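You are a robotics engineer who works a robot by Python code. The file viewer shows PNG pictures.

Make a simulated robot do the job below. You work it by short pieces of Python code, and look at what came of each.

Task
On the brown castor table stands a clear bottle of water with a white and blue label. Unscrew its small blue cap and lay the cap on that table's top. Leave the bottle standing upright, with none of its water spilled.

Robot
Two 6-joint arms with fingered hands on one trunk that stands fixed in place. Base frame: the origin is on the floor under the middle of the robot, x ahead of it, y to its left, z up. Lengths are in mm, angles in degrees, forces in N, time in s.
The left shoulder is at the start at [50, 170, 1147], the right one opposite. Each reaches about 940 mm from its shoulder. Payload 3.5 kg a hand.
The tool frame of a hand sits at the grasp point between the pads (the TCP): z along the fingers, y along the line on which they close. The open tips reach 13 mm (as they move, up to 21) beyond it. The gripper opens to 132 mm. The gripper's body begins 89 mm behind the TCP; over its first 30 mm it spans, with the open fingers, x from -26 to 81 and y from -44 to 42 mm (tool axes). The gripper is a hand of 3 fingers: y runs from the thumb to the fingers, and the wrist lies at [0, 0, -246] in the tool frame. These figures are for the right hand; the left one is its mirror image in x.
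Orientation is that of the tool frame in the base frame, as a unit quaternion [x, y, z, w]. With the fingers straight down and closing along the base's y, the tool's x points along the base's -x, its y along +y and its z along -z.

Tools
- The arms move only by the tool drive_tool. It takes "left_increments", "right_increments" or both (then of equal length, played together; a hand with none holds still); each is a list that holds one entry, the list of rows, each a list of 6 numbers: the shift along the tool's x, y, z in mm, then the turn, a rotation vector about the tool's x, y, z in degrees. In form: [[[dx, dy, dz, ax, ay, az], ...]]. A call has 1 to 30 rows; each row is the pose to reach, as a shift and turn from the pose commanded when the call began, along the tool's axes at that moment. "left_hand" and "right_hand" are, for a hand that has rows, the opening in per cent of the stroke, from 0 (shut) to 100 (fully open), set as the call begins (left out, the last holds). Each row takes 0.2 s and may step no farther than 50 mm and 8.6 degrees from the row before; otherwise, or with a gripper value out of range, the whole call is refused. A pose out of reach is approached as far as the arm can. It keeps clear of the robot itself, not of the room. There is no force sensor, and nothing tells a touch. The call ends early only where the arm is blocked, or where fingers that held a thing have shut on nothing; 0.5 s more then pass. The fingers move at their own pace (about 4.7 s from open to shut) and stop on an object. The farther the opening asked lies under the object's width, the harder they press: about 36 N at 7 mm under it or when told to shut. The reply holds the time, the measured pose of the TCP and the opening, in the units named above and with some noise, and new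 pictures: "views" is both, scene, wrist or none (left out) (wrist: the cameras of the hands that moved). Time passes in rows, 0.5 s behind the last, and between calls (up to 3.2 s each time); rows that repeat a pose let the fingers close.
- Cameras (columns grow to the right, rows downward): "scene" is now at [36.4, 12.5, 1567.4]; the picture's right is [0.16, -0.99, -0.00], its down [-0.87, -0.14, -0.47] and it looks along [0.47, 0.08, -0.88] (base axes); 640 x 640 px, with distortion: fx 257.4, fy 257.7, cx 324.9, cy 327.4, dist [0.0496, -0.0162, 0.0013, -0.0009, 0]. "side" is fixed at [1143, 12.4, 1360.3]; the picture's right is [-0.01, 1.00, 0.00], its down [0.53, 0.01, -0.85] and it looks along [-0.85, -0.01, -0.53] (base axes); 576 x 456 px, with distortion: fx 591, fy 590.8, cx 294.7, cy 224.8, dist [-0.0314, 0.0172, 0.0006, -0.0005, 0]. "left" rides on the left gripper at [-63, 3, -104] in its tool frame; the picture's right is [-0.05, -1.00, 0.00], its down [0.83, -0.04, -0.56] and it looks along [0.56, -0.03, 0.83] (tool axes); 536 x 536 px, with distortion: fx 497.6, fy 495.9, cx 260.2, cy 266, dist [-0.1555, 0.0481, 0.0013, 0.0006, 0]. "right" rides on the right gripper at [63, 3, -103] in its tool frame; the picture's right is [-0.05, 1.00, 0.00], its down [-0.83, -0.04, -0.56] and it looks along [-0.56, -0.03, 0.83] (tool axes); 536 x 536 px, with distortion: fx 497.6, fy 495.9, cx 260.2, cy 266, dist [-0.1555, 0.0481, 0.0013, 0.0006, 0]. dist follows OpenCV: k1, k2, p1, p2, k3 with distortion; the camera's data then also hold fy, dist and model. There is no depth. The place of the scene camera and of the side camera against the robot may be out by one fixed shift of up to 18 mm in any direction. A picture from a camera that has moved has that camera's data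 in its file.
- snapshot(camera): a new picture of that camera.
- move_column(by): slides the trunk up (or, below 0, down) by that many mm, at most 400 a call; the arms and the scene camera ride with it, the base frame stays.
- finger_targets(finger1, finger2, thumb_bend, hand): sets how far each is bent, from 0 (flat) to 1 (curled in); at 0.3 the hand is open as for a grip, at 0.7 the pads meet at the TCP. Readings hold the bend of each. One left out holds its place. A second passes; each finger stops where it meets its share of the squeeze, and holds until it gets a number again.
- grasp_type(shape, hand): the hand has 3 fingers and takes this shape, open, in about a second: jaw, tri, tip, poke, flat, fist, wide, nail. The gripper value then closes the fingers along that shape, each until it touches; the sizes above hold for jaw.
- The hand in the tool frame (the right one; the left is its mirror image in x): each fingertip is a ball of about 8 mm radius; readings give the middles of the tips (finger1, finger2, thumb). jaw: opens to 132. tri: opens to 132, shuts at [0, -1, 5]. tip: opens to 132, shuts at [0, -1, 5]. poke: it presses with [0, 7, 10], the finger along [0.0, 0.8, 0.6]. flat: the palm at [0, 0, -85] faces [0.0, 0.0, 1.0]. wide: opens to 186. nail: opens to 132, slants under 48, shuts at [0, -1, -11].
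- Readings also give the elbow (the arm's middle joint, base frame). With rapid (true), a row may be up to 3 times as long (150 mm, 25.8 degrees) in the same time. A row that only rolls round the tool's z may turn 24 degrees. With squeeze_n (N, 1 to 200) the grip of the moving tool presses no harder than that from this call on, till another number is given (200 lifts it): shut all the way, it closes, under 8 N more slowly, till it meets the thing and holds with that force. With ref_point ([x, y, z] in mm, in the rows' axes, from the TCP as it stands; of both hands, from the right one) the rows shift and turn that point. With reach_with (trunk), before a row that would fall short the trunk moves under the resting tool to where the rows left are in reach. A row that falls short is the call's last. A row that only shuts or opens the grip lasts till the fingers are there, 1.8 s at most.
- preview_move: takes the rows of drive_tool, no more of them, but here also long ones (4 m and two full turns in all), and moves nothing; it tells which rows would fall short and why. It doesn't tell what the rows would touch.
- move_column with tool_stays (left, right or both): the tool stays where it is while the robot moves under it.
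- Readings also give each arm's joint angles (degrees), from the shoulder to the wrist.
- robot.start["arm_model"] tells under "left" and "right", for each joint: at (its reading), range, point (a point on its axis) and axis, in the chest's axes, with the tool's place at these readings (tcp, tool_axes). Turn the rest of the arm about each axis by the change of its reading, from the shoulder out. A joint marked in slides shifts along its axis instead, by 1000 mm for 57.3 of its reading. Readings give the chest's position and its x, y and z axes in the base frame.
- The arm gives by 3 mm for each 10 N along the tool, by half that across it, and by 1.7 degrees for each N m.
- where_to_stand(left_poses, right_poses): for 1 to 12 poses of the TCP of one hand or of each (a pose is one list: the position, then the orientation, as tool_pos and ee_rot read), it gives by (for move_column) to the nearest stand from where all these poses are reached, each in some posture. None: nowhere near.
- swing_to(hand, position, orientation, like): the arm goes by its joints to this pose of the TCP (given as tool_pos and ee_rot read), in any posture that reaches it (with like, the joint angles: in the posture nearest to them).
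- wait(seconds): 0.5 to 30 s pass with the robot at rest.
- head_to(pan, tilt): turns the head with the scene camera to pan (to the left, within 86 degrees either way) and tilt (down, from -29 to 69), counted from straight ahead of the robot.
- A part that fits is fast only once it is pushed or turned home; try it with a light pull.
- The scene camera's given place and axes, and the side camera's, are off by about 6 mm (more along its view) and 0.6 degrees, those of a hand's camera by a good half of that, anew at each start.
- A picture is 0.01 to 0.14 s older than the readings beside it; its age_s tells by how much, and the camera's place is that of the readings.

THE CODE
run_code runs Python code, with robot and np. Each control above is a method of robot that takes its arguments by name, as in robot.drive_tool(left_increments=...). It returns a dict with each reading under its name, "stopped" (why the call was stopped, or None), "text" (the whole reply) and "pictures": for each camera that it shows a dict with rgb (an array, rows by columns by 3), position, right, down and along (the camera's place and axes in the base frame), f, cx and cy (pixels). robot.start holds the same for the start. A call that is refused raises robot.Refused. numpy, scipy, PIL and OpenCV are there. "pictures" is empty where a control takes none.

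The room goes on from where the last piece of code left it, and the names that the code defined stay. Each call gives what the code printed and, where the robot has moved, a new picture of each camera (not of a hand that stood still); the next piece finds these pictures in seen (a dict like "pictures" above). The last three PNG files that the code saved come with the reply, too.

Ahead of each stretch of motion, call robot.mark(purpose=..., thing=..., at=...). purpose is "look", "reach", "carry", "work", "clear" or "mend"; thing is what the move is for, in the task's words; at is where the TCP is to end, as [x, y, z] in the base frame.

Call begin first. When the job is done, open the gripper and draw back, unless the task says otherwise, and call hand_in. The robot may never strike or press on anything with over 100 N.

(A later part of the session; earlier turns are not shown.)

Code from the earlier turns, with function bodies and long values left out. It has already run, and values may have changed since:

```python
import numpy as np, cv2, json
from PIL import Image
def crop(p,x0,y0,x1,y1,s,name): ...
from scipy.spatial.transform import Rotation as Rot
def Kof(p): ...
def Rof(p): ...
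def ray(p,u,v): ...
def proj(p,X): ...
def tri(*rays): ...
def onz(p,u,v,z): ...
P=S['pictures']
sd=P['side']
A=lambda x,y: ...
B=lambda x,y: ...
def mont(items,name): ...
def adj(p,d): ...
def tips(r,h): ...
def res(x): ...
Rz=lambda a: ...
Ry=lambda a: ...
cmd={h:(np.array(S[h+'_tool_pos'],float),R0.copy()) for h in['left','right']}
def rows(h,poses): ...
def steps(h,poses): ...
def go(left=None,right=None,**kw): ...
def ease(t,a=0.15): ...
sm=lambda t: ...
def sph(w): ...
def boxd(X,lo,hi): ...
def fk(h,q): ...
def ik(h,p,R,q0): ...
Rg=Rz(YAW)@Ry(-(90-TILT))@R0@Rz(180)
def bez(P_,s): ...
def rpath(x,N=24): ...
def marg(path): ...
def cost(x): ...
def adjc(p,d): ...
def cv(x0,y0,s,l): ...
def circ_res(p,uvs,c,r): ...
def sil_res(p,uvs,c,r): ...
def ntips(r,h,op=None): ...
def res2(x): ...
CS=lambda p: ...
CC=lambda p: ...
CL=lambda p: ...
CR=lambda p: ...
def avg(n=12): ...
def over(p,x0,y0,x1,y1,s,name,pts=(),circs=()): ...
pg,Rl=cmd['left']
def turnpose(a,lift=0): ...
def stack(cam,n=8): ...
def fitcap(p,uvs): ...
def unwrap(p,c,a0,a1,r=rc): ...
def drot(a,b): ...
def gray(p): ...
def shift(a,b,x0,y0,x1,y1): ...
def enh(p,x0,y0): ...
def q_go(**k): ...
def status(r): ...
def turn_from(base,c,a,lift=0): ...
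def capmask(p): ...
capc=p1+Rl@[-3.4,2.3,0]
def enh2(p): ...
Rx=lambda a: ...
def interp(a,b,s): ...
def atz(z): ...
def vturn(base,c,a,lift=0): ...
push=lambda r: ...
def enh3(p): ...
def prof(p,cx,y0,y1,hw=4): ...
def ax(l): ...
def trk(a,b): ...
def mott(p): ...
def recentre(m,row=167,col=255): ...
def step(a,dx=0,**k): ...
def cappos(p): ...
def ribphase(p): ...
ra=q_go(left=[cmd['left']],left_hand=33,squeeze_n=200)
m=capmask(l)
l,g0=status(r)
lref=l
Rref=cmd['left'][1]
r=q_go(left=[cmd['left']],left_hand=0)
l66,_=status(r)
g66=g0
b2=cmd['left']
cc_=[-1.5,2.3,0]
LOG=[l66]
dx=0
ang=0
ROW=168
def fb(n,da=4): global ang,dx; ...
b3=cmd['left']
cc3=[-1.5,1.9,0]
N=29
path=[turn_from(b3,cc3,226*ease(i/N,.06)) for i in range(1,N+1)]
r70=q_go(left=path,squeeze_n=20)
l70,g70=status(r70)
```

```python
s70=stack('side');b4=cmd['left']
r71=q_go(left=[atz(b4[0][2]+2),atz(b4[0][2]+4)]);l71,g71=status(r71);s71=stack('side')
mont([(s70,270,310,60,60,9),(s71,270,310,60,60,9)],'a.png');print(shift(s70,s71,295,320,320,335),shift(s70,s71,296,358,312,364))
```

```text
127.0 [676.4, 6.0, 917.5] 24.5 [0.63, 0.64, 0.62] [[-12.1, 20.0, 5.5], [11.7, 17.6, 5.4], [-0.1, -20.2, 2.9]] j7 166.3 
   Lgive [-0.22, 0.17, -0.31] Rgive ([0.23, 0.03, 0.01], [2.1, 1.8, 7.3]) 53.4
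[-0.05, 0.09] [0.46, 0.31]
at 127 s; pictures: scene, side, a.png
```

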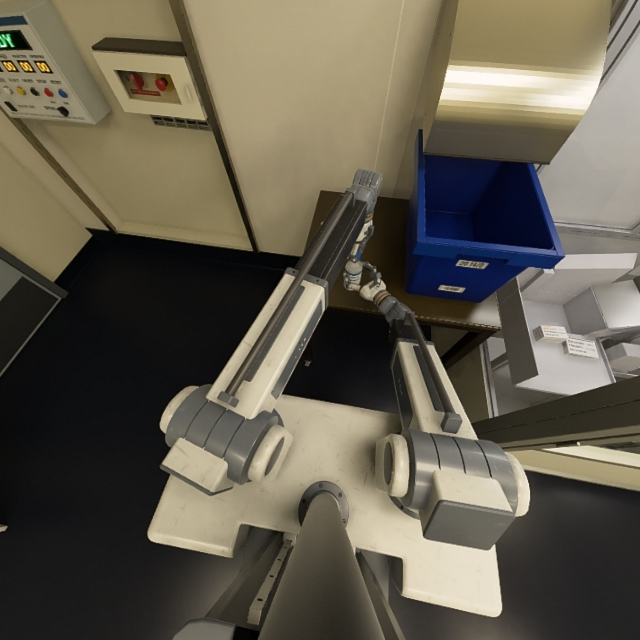

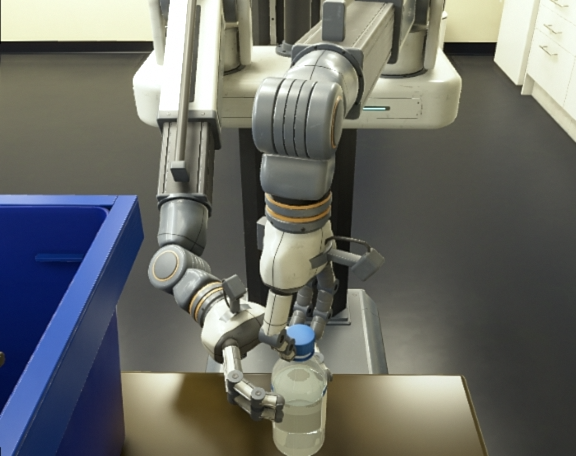

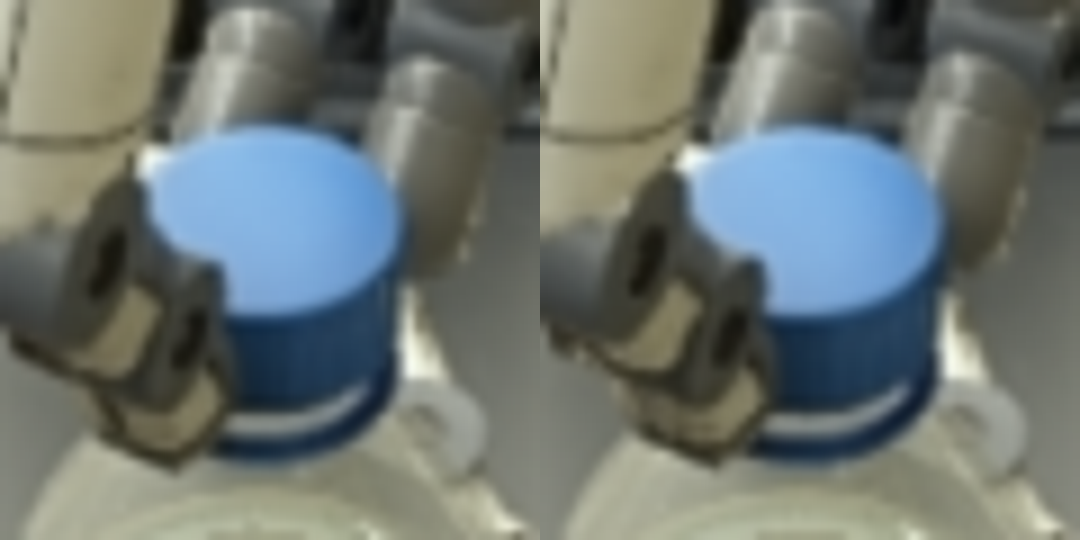

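```python
axc=np.array([676.5,8.8,0])
robot.mark(purpose='reach',thing='small blue cap',at=[678,8,918])
ra=q_go(left=[cmd['left']],left_hand=35)
p0,Rp=cmd['left'];pB=axc-Rl@[-1.0,2.2,0];pB[2]=916
path=[((p0+pB)/2,Rz(323)@Rl),(pB,Rz(315)@Rl)]+[(pB,Rz(a)@Rl) for a in list(np.linspace(297,26,13))+[8,0]]
r72=q_go(left=path);l72,g72=status(r72);print(capmask(l72))
```

```text
132.9 [679.3, 7.2, 918.1] 47.4 [0.56, 0.56, 0.56] [[-12.1, 31.3, 4.4], [11.6, 30.4, 5.6], [-0.2, -32.3, 3.9]] j7 -161.5 
   Lgive [-0.05, 0.29, -0.18] Rgive ([0.17, -0.02, -0.03], [1.4, 1.8, 7.3]) 53.4
[187 165 130 146]
at 133 s; pictures: scene, left, side
```

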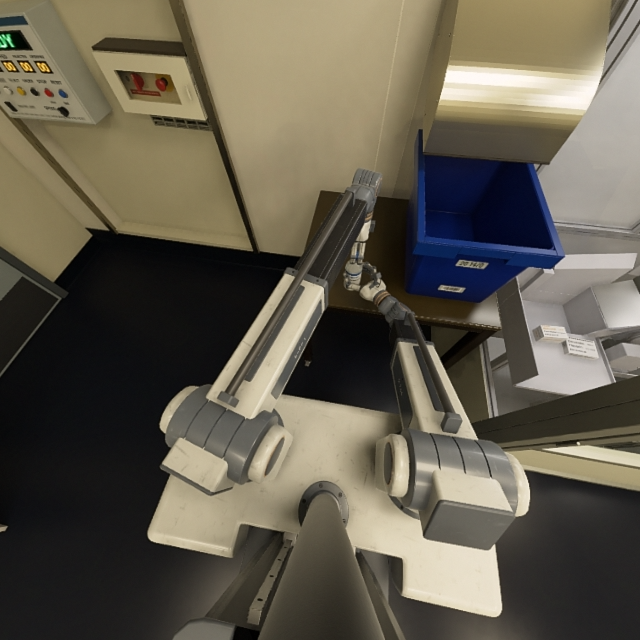

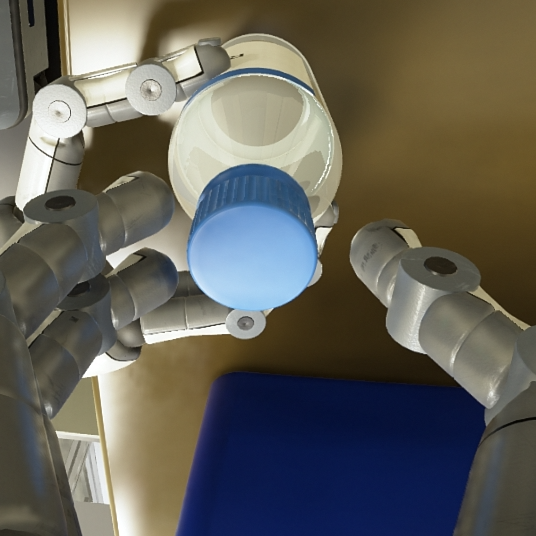

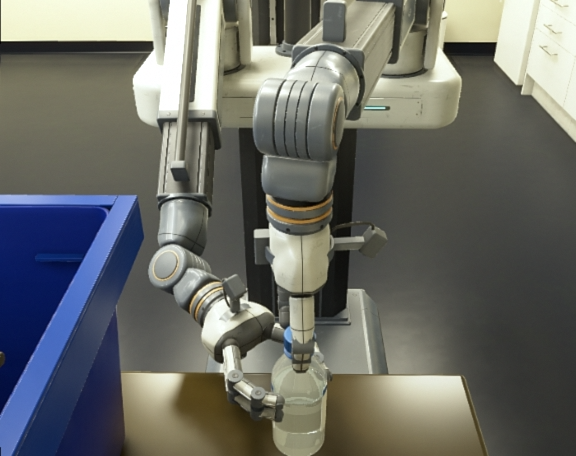

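```python
robot.mark(purpose='work',thing='small blue cap',at=[676,8,923])
r73=q_go(left=[cmd['left']],left_hand=0,squeeze_n=14);l73,g73=status(r73);print(capmask(l73))
assert 22<r73['left_opening']<30
b5=cmd['left'];cc5=[-0.5,2.4,0]
N=29;path=[turn_from(b5,cc5,230*ease(i/N,.06),lift=min(2.0,i*0.3)) for i in range(1,N+1)]
r74=q_go(left=path);l74,g74=status(r74);print(capmask(l74),cmd['left'][0],'pull',-push(r74))
s74=stack('side');mont([(s70,270,305,60,65,9),(s74,270,305,60,65,9)],'a.png')
```

```text
134.6 [677.0, 7.1, 916.9] 27.3 [0.62, 0.63, 0.62] [[-12.1, 21.0, 4.9], [11.6, 20.4, 5.1], [0.0, -20.1, 3.0]] j7 -161.5 
   Lgive [-0.01, 0.16, -0.12] Rgive ([0.18, -0.01, -0.01], [1.6, 1.9, 7.3]) 53.4
[190 165 131 147]
140.9 [674.1, 5.6, 921.0] 26.6 [0.62, 0.63, 0.63] [[-12.0, 21.8, 5.4], [11.6, 20.4, 5.1], [0.0, -20.4, 4.2]] j7 68.8 
   Lgive [-0.08, -0.13, -0.12] Rgive ([0.17, -0.02, -0.02], [1.3, 1.9, 7.3]) 53.4
[191 162 130 149] [674.5   6.6 919.9] pull 4
at 141 s; pictures: scene, left, side, a.png
```

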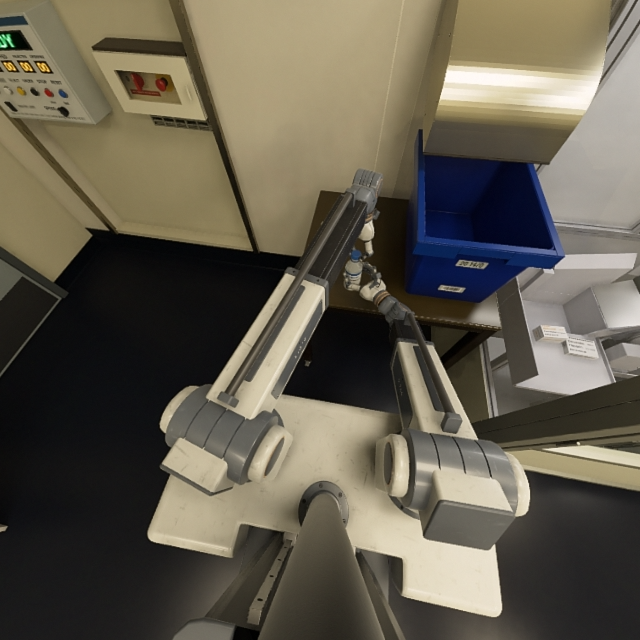

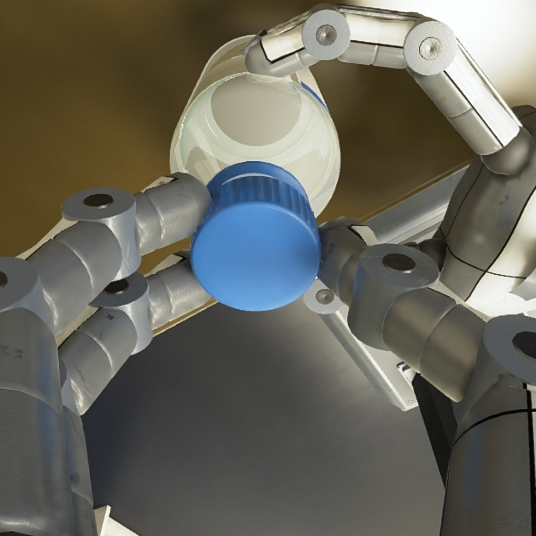

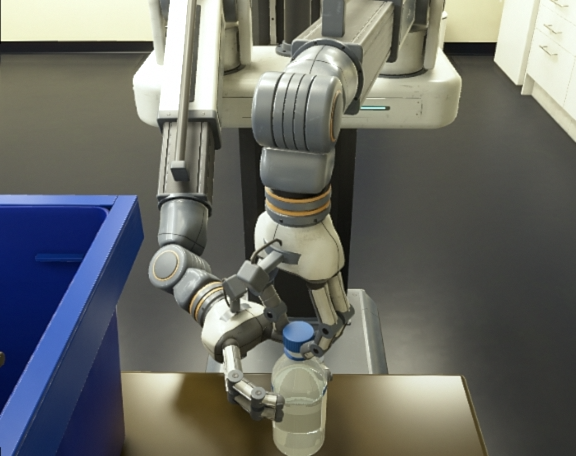

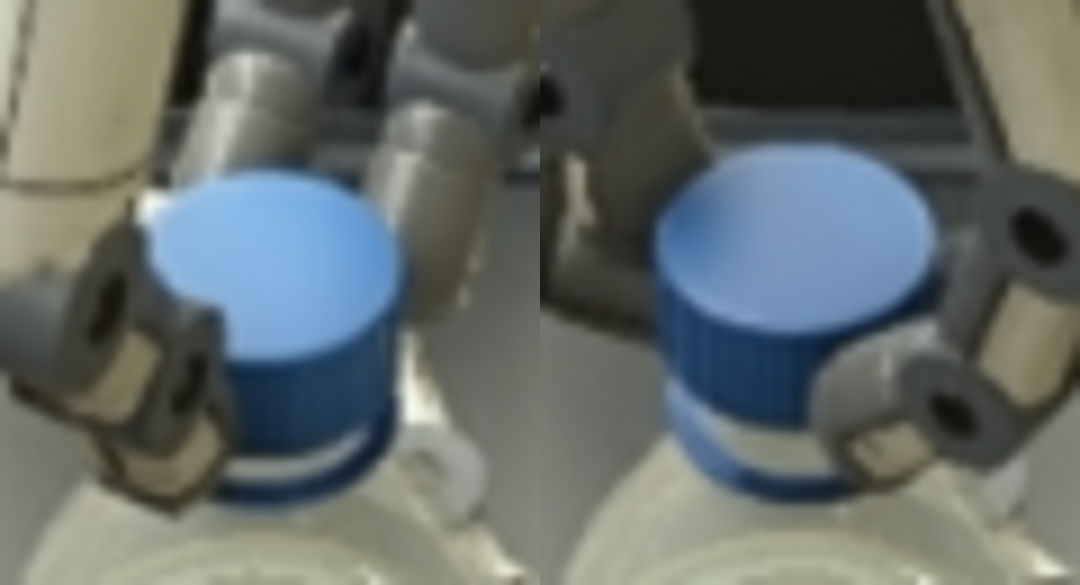

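```python
p,R=cmd['left']
r75=q_go(left=[(p+np.array([0.4,0.8,2.5]),R),(p+np.array([0.5,1.0,6]),R)]);l75,g75=status(r75);print('pull',-push(r75),shift(g74,g75,180,310,345,440))
s75=stack('side');mont([(s74,270,300,60,70,9),(s75,270,300,60,70,9)],'a.png')
```

```text
141.6 [673.9, 8.3, 927.3] 26.5 [0.62, 0.63, 0.63] [[-12.0, 21.8, 5.4], [11.6, 20.4, 5.1], [0.0, -20.4, 4.2]] j7 68.5 
   Lgive [-0.1, 0.07, -0.24] Rgive ([0.17, -0.02, -0.02], [1.4, 2.0, 7.3]) 53.4
pull 3 [-0.09, 0.08]
at 142 s; pictures: scene, left, side, a.png
```

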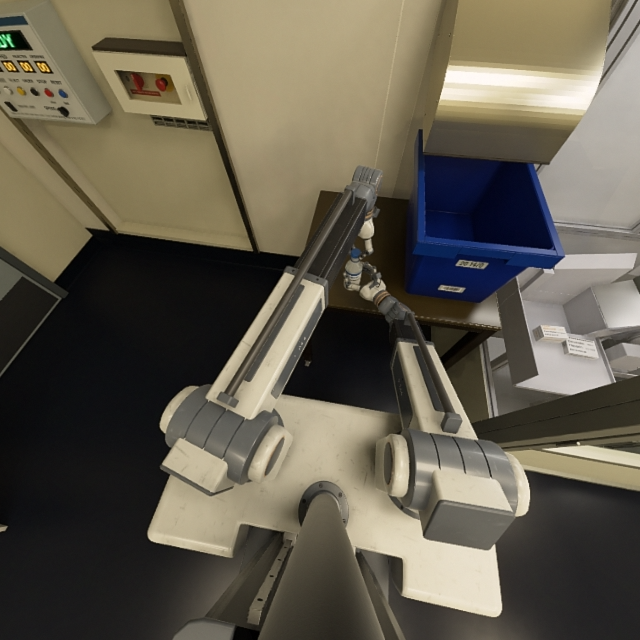

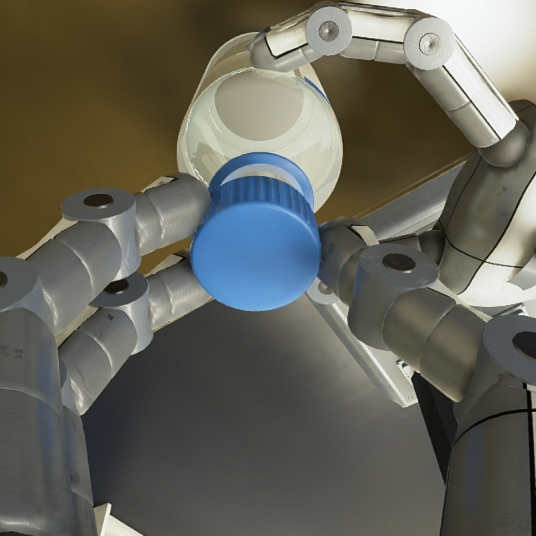

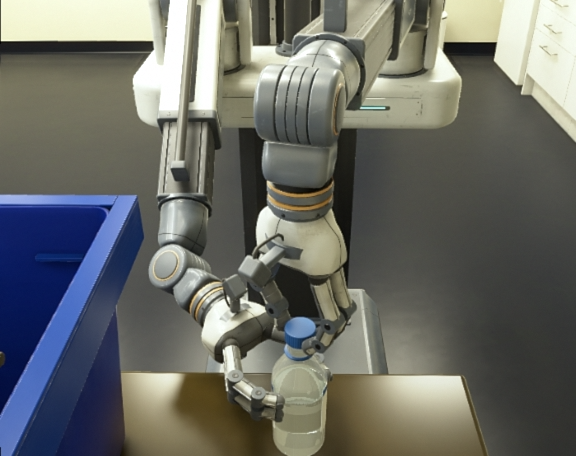

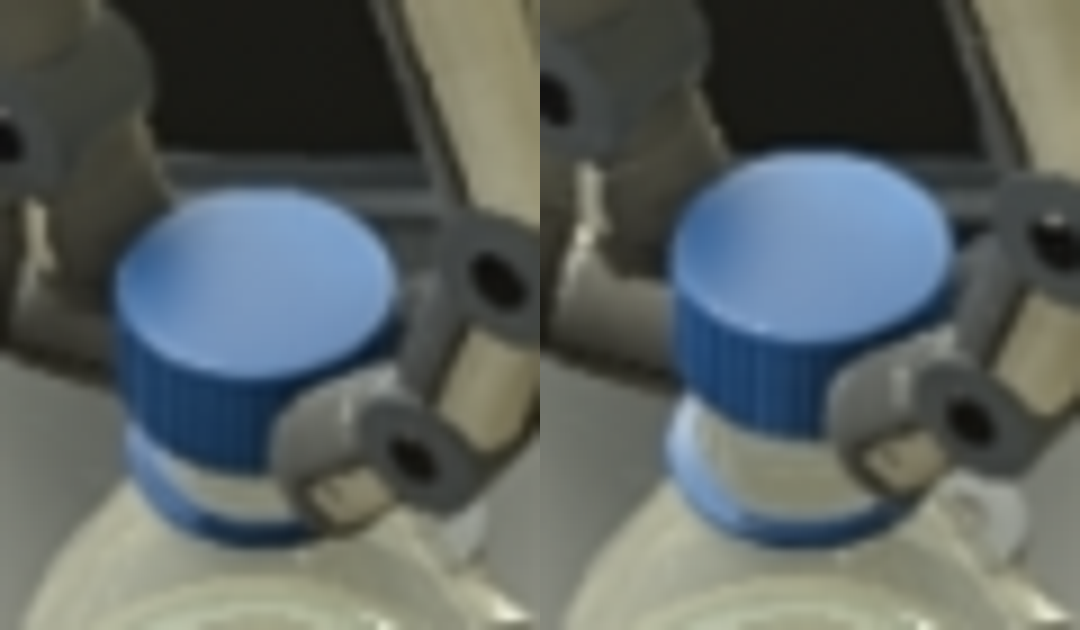

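```python
p,R=cmd['left'];dst=np.array([665,150,762.5])
ctrl=[p,p+[0,0,45],p+[0,0,60],[665,150,1010],[665,150,930],[665,150,850],dst]
dense=np.array([bez(ctrl,s) for s in np.linspace(0,1,400)]);arc=np.r_[0,np.cumsum(np.linalg.norm(np.diff(dense,axis=0),axis=1))]
N=22;path=[(np.array([np.interp(sm(i/N)*arc[-1],arc,dense[:,k]) for k in range(3)]),R) for i in range(1,N+1)]
for q_,_ in path:print(q_,end=' ')
t=robot.preview_move(left_increments=rows('left',path))['text'];print(t,steps('left',path));assert 'every row' in t
assert all(np.linalg.norm(q_[:2]-p[:2])<0.7 for q_ in dense[:100] if q_[2]<938)
robot.mark(purpose='carry',thing='small blue cap',at=[665,150,764])
r76=q_go(left=path);l76,g76=status(r76);print('push',push(r76),capmask(l75),capmask(l76))
crop(stack('side'),340,356,480,456,7,'a.png')
```

```text
[675.    7.6 928. ] [675.    7.7 933.9] [675.    8.5 943.2] [674.7  12.4 954.9] [674.   22.7 965.9] [672.8  38.6 972.8] [671.5  57.7 974.9] [670.   78.3 972. ] [668.6  98.5 963.4] [667.4 116.1 949.1] [666.4 129.6 930.3] [665.8 138.6 908.9] [665.4 144.2 886.8] [665.2 147.3 865. ] [665.1 148.9 844.2] [665.  149.6 824.8] [665.  149.9 807.4] [665.  150.  792.2] [665.  150.  779.8] [665.  150.  770.4] [665.  150.  764.6] [665.  150.  762.5] every row is in reach
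left fingertips at the last pose, as now bent (base frame): [[687.0, 160.0, 759.0], [666.0, 173.0, 759.0], [652.0, 133.0, 760.0]] (np.float64(23.17424034313507), np.float64(0.0))
146.5 [664.5, 148.8, 765.5] 26.6 [0.62, 0.63, 0.63] [[-12.0, 21.8, 5.4], [11.6, 20.4, 5.1], [0.6, -19.0, 2.9]] j7 55.8 
   Lgive [-0.11, -0.05, -0.19] Rgive ([0.17, -0.02, -0.03], [1.3, 2.0, 7.3]) 53.4
push 2 [191 153 130 158] [191 177 130 134]
at 146 s; pictures: scene, left, side, a.png
```

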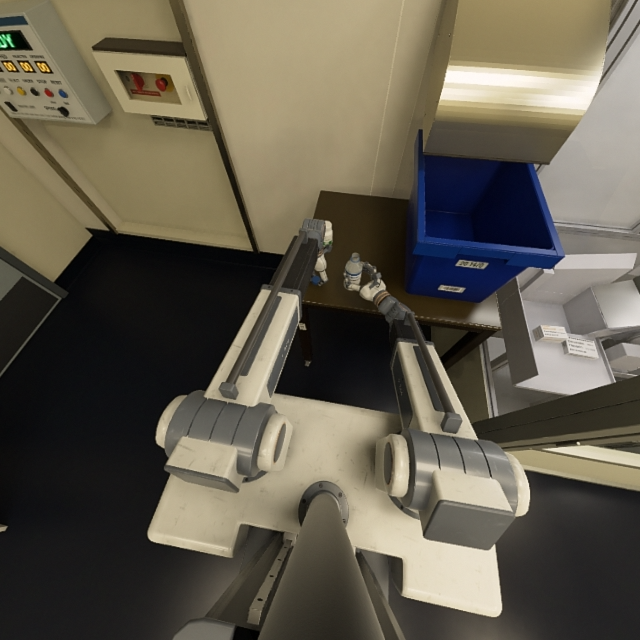

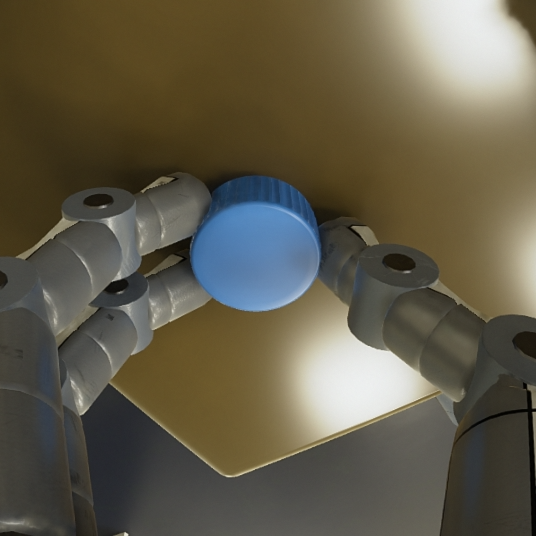

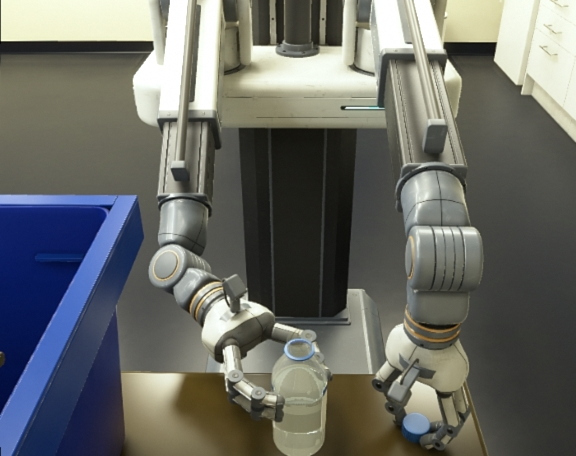

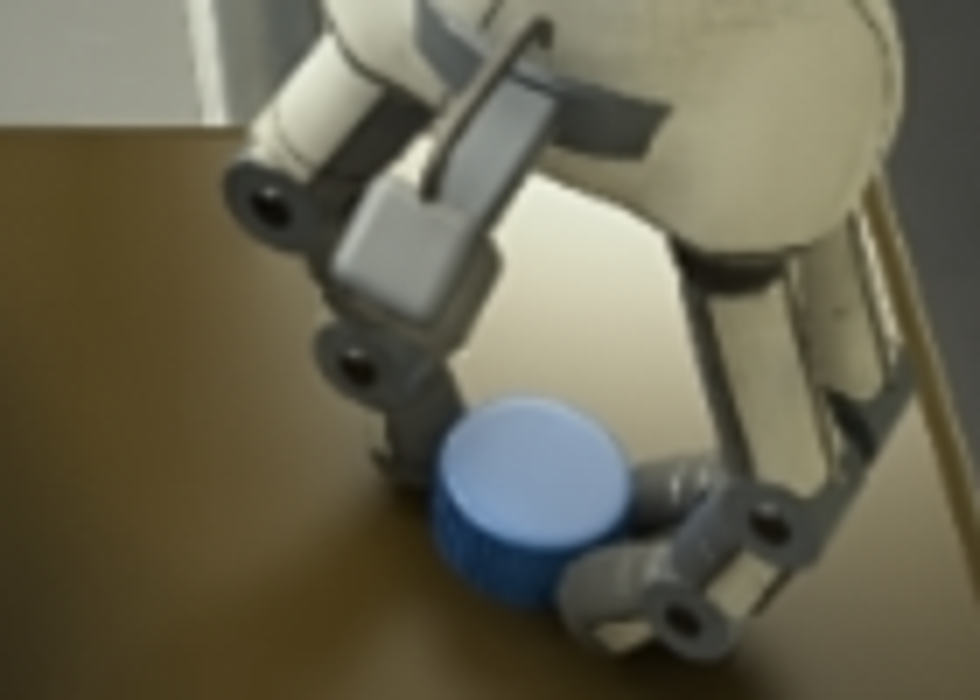

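```python
print('f1',shift(l75,l76,78,192,120,212),'th',shift(l75,l76,378,250,425,278),'f1 mid',shift(l75,l76,0,262,35,292),'th mid',shift(l75,l76,490,325,535,365))
print(tri(ray(l76,228,480),ray(CS(sd),464,374.7)),tri(ray(l76,228,480),ray(P['left'],253.5,73)))
for z in(742,746,750,754):print(z,onz(l76,330,441,z),onz(l76,160,427,z),onz(CS(sd),420,374.3,z),onz(CS(sd),474,408,z))
print(fk('left',r76['left_joint angles'])[0]-cmd['left'][0],fk('left',r75['left_joint angles'])[0]-p, l76['position']-cmd['left'][0],l75['position']-p)
```

```text
f1 [0.06, -0.02] th [-0.3, 0.17] f1 mid [0.34, 0.4] th mid [0.17, -0.21]
(array([565.2, 233.3, 746.2]), [2.5, 2.5]) (array([561.6, 233.6, 746.2]), [0.1, 0.1])
742 [556.7 185.3 742. ] [602.3 239.  742. ] [564.  174.6 742. ] [622.4 235.3 742. ]
746 [561.7 183.2 746. ] [605.9 235.2 746. ] [567.8 173.6 746. ] [625.8 233.8 746. ]
750 [566.7 181.  750. ] [609.5 231.3 750. ] [571.6 172.5 750. ] [629.2 232.4 750. ]
754 [571.7 178.8 754. ] [613.1 227.5 754. ] [575.4 171.5 754. ] [632.7 230.9 754. ]
[-1.7 -0.5  5.7] [-1.6  0.9  3.1] [ 52.9 -34.7 108.2] [ 52.6 -34.6 104.8]
at 146 s; pictures: none, as the robot has not moved
```

```python
s76=stack('side');l76=stack('left')
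r77=q_go(left=[atz(760.7)]);l77,g77=status(r77);l77=stack('left');s77=stack('side')
print('cap in side',shift(s76,s77,402,410,428,436),'hand in side',shift(s76,s77,385,378,412,408),'cap in hand',shift(l76,l77,225,170,290,195),'f1',shift(l76,l77,78,192,120,212),'th',shift(l76,l77,378,250,425,278))
```

```text
146.9 [664.5, 149.0, 765.3] 26.2 [0.62, 0.63, 0.63] [[-11.5, 20.5, 5.7], [11.6, 20.4, 5.1], [0.6, -19.0, 2.9]] j7 55.8 
   Lgive [-0.07, -0.07, -0.25] Rgive ([0.18, -0.02, -0.05], [1.9, 1.7, 7.4]) 53.4
cap in side [0.26, 0.06] hand in side [-0.01, -0.04] cap in hand [-0.6, 0.25] f1 [0.24, -0.06] th [-1.24, 0.07]
at 147 s; pictures: scene, side
```

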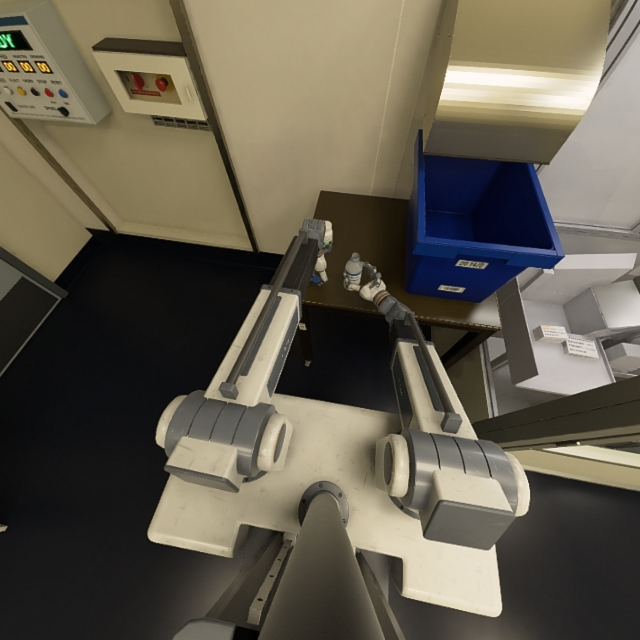

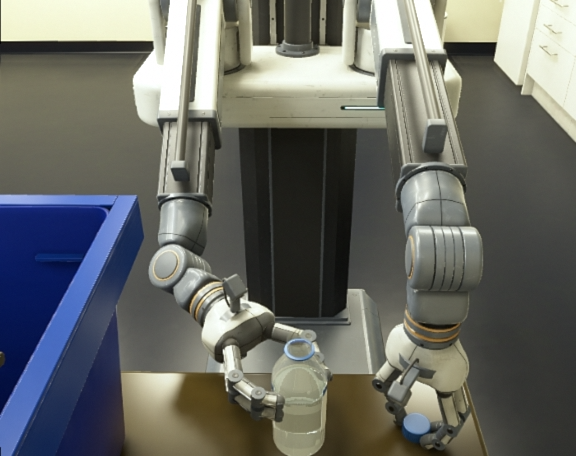

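```python
print(cmd)
print(Rg)
from PIL import Image
for c in ['scene','side','right']:
    r=robot.snapshot(camera=c)
    Image.fromarray(r['pictures'][c]['rgb']).save(c+'_now.png')
print(r['text'])
```

```text
{'left': (array([665. , 150. , 760.7]), array([[-0.8,  0.6,  0. ],
       [ 0.6,  0.8,  0. ],
       [ 0. ,  0. , -1. ]])), 'right': (array([675.3,   7.2, 834.2]), array([[ 0.1,  0.7,  0.7],
       [ 0.1, -0.7,  0.7],
       [ 1. ,  0. , -0.1]]))}
[[ 0.1  0.7  0.7]
 [ 0.1 -0.7  0.7]
 [ 1.   0.  -0.1]]
taken
at 147 s; pictures: scene_now.png, side_now.png, right_now.png
```

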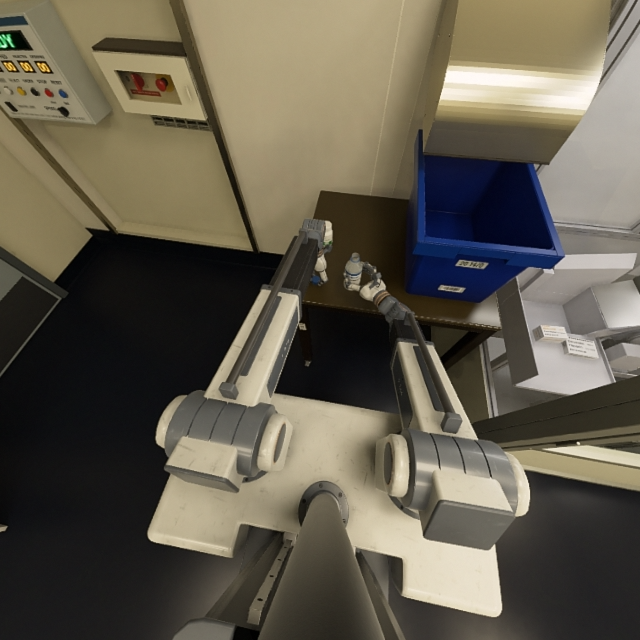

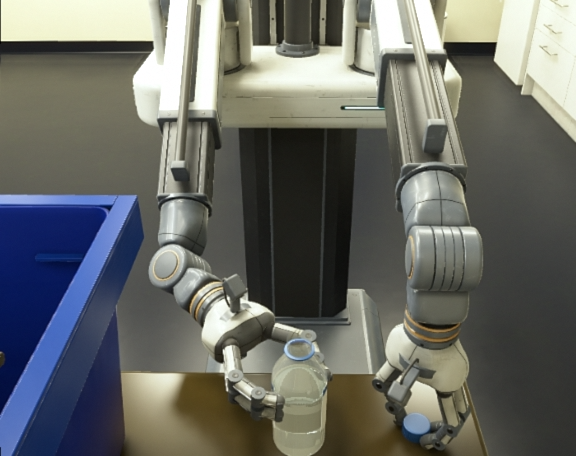

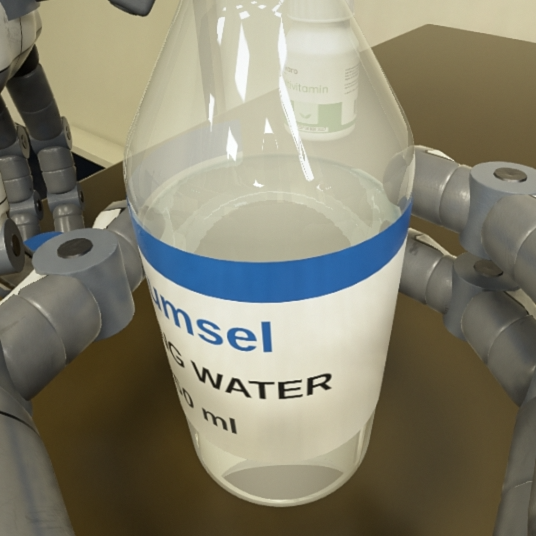

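```python
np.set_printoptions(precision=3,suppress=True)
pR,RR=cmd['right'];pL,RL=cmd['left']
print(RR)
back=-RR[:,2]
N=10
pathR=[(pR+back*125*ease((i+1)/N,0.25),RR) for i in range(N)]
pathL=[(bez([[665,150,769],[665,150,900],[650,190,960]],ease((i+1)/N,0.25)),RL) for i in range(N)]
print(pathR[-1][0],steps('right',pathR),steps('left',pathL))
print(robot.preview_move(left_increments=rows('left',pathL),right_increments=rows('right',pathR))['text'])
```

```text
[[ 0.078  0.669  0.739]
 [ 0.07  -0.743  0.665]
 [ 0.995  0.    -0.105]]
[582.916 -75.983 847.266] (np.float64(16.666666666666718), np.float64(0.0)) (np.float64(30.18505458416278), np.float64(0.0))
every row is in reach
left fingertips at the last pose, as now bent (base frame): [[671.0, 199.0, 957.0], [651.0, 213.0, 957.0], [637.0, 173.0, 959.0]]
right fingertips at the last pose, as now bent (base frame): [[610.0, -98.0, 860.0], [608.0, -100.0, 836.0], [562.0, -47.0, 848.0]]
at 147 s; pictures: scene, side
```

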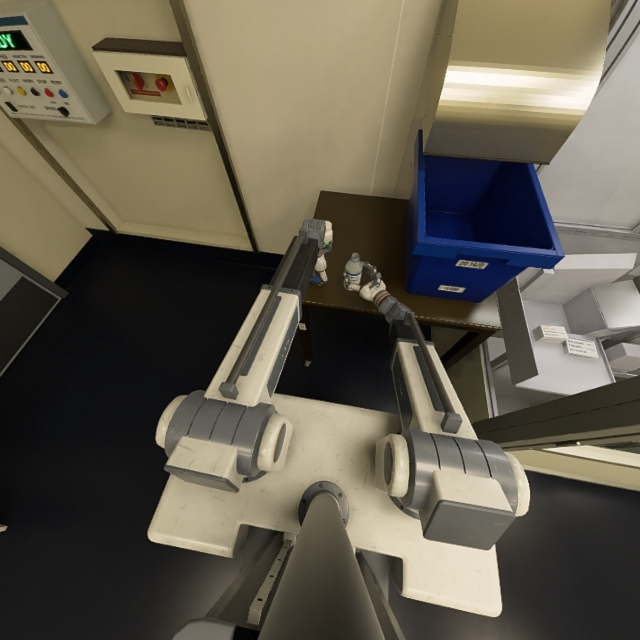

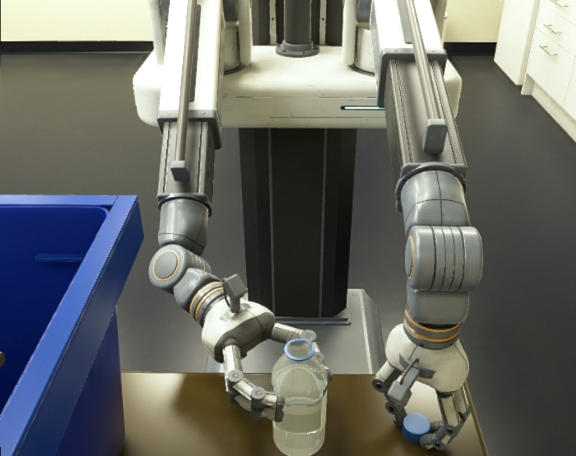

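```python
robot.mark(purpose='clear',thing='small blue cap and bottle of water',at=[665,150,769])
N=7
pl=[(np.array([665,150,760.7+8.3*sm((i+1)/N)]),RL) for i in range(N)]
pr=[(pR+np.array([0,0,0.7])*sm((i+1)/N),RR) for i in range(N)]
r=go(left=pl,right=pr,left_hand=42,right_hand=75)
```

```text
time_s: 150.8
left_tool_pos: [664.1, 150.5, 771.3]
left_ee_rot: [0.309, 0.951, 0.0, 0.0]
left_opening: 56.1
left_shape: tri
left_bend: [0.53, 0.53, 0.53]
left_fingertips: [[-11.8, 36.3, 5.2], [11.2, 35.8, 5.3], [-0.1, -37.2, 3.9]]
left_joint angles: [-1.8, 78.2, 0.0, 11.9, 0.1, -78.2, 55.8]
left_elbow: [566.3, 154.8, 1038.1]
right_tool_pos: [674.1, 7.8, 835.5]
right_ee_rot: [0.694, 0.267, 0.623, -0.24]
right_opening: 97.2
right_shape: jaw
right_bend: [0.4, 0.4, 0.41]
right_fingertips: [[11.5, 57.2, 4.8], [-11.9, 57.0, 5.1], [-0.1, -58.8, 3.3]]
right_joint angles: [-1.8, 57.4, 0.0, 6.0, 116.6, -45.9, -40.8]
right_elbow: [411.2, -159.9, 917.1]
left joints allow a turn about the tool's z of: [220.0, -110.0]
right joints allow a turn about the tool's z of: [210.0, -130.0]
trunk travel left (down, up): [-632.0, 78.0]
chest position: [0.8, -0.0, 1144.8]
chest axes: [[1.0, 0.0, -0.001], [0.0, 1.0, 0.0], [0.001, 0.0, 1.0]]
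head pan, tilt: [9.5, 61.7]
at 151 s; pictures: scene, right, left, side
```

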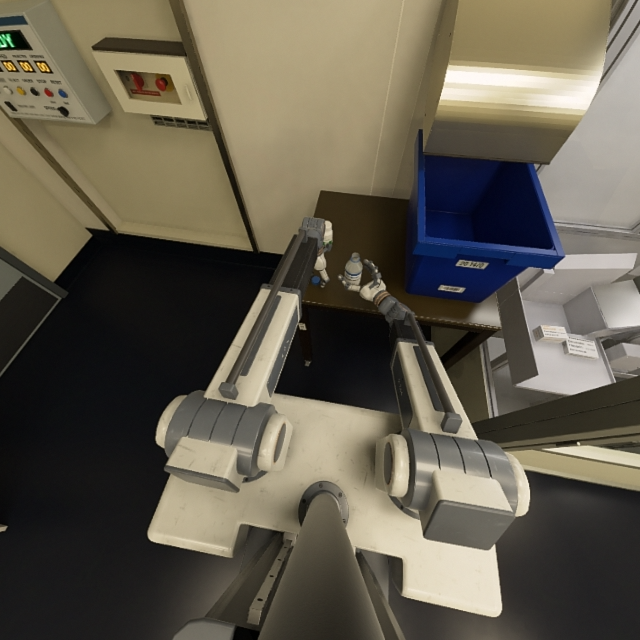

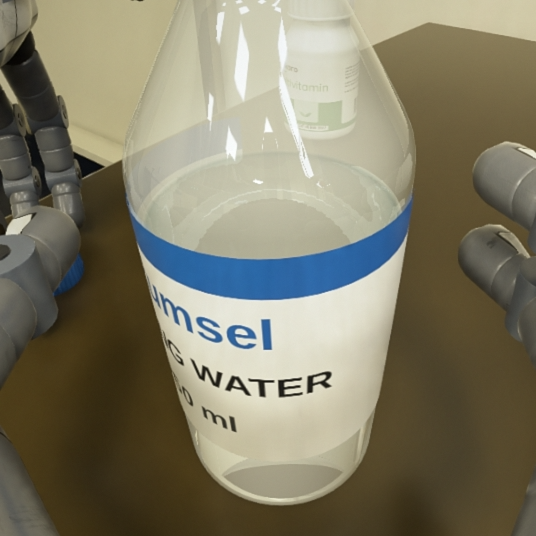

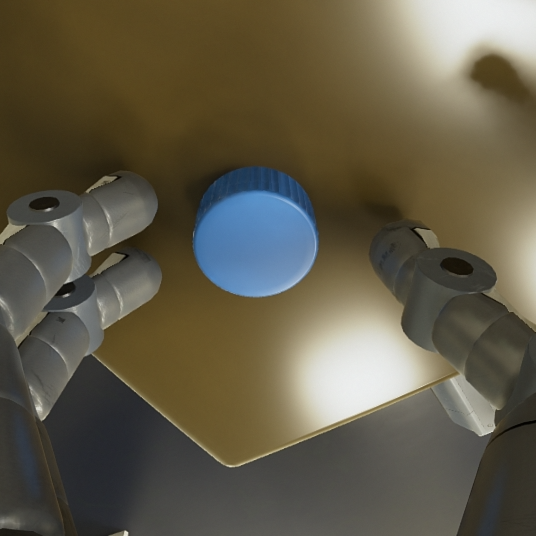

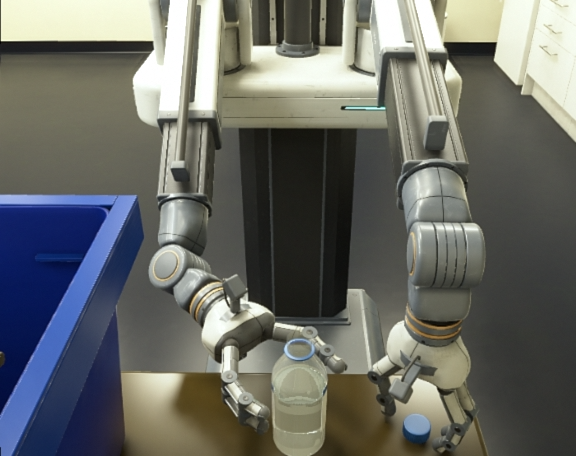

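```python
pR,RR=cmd['right'];pL,RL=cmd['left']
N=10
pathR=[(bez([pR,pR+back*90,[555,-62,860]],ease((i+1)/N,0.25)),RR) for i in range(N)]
pathL=[(bez([pL,[665,150,880],[640,195,950]],ease((i+1)/N,0.25)),RL) for i in range(N)]
t=robot.preview_move(left_increments=rows('left',pathL),right_increments=rows('right',pathR))['text'];print(t)
if t.startswith('every row is in reach'):
    robot.mark(purpose='clear',thing='bottle of water and its small blue cap',at=[555,-62,860])
    r=go(left=pathL,right=pathR)
```

```text
right hand would fall short: row 9, 10 (row 9: joint 3 at its end (1 is at the shoulder); short by 5.0 mm and 0.0 degrees; the last pose is in reach with the trunk moved by -550.0 mm; with reach_with the robot looks for a place from which the rows are in reach)
left fingertips at the last pose, as now bent (base frame): [[670.0, 217.0, 947.0], [651.0, 231.0, 947.0], [617.0, 165.0, 948.0]]
right fingertips at the last pose, as now bent (base frame): [[597.0, -100.0, 873.0], [595.0, -102.0, 849.0], [518.0, -15.0, 861.0]]
at 151 s; pictures: scene, side
```

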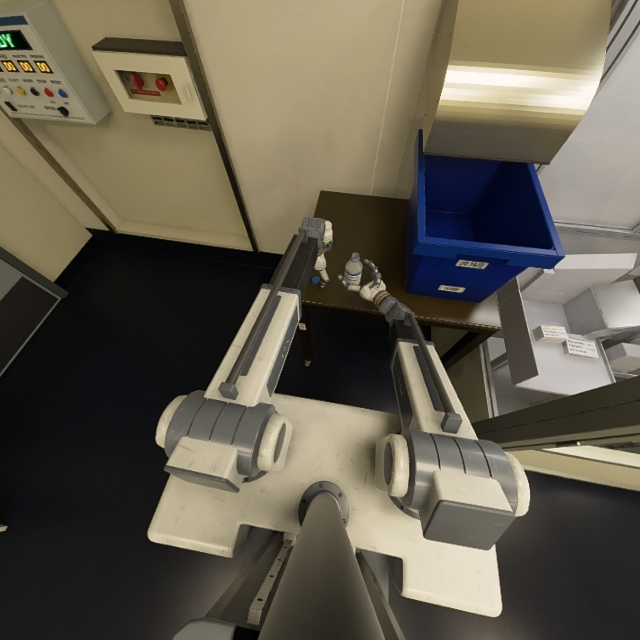

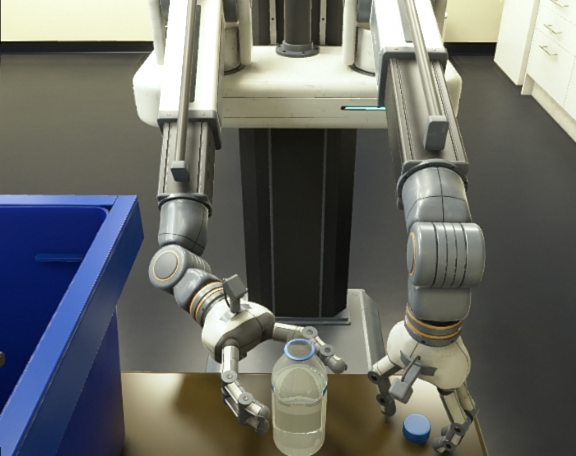

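```python
pathR=[(bez([pR,pR+back*90,[570,-68,848]],ease((i+1)/N,0.25)),RR) for i in range(N)]
t=robot.preview_move(left_increments=rows('left',pathL),right_increments=rows('right',pathR))['text'];print(t)
if t.startswith('every row is in reach'):
    robot.mark(purpose='clear',thing='bottle of water and its small blue cap',at=[570,-68,848])
    r=go(left=pathL,right=pathR)
```

```text
every row is in reach
left fingertips at the last pose, as now bent (base frame): [[670.0, 217.0, 947.0], [651.0, 231.0, 947.0], [617.0, 165.0, 948.0]]
right fingertips at the last pose, as now bent (base frame): [[612.0, -106.0, 861.0], [611.0, -107.0, 837.0], [533.0, -21.0, 849.0]]
time_s: 153.2
left_tool_pos: [640.2, 194.2, 951.1]
left_ee_rot: [0.309, 0.951, 0.0, 0.0]
left_opening: 56.1
left_shape: tri
left_bend: [0.53, 0.53, 0.53]
left_fingertips: [[-11.8, 36.3, 5.2], [11.2, 35.8, 5.3], [-0.1, -37.2, 3.9]]
left_joint angles: [2.5, 95.1, 0.0, 9.9, 0.1, -95.1, 51.5]
left_elbow: [541.1, 193.7, 1192.5]
right_tool_pos: [568.6, -67.0, 848.6]
right_ee_rot: [0.695, 0.267, 0.624, -0.24]
right_opening: 97.2
right_shape: jaw
right_bend: [0.4, 0.4, 0.41]
right_fingertips: [[11.5, 57.2, 4.8], [-11.9, 57.0, 5.1], [-0.1, -58.8, 3.3]]
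right_joint angles: [10.2, 51.7, 0.0, 0.9, 110.6, -57.0, -42.4]
right_elbow: [309.5, -217.1, 937.6]
left joints allow a turn about the tool's z of: [220.0, -120.0]
right joints allow a turn about the tool's z of: [210.0, -130.0]
trunk travel left (down, up): [-632.0, 78.0]
chest position: [0.6, -0.0, 1144.8]
chest axes: [[1.0, 0.0, -0.0009], [0.0, 1.0, 0.0], [0.0009, 0.0, 1.0]]
head pan, tilt: [9.5, 61.7]
at 153 s; pictures: scene, right, left, side
```

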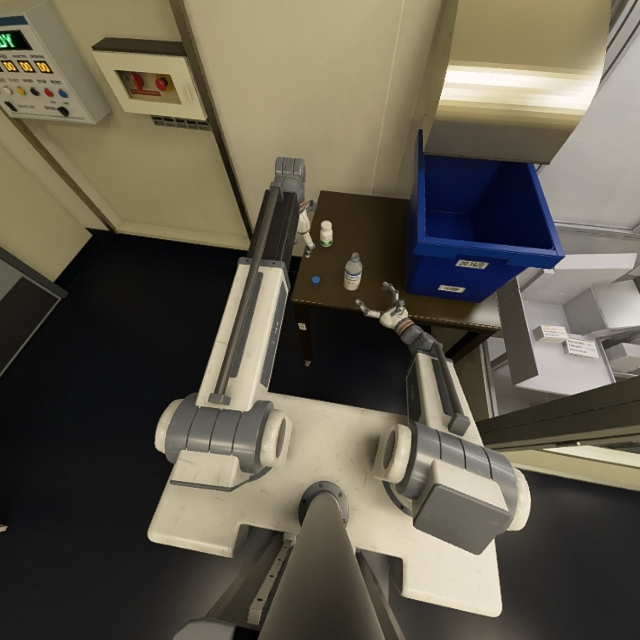

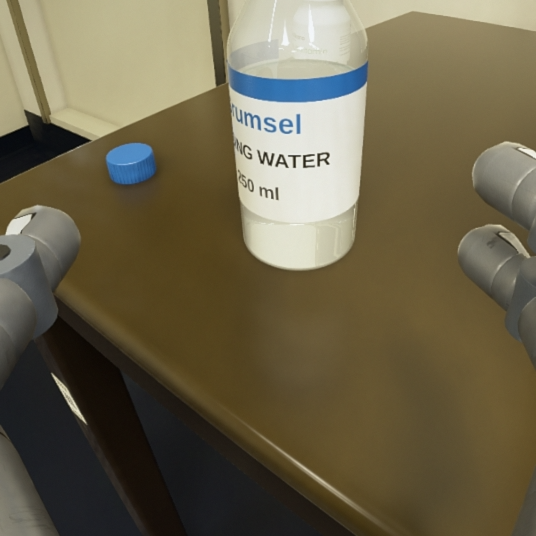

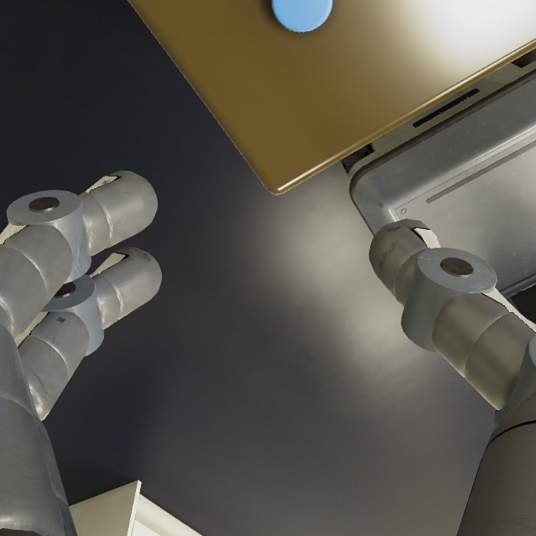

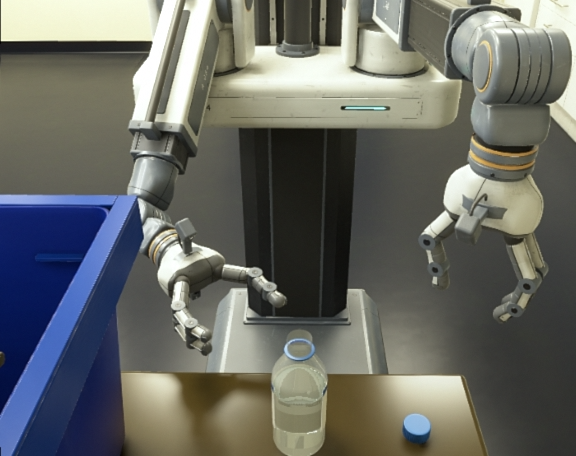

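Request:
hand_in()

```text
Handed in.
```

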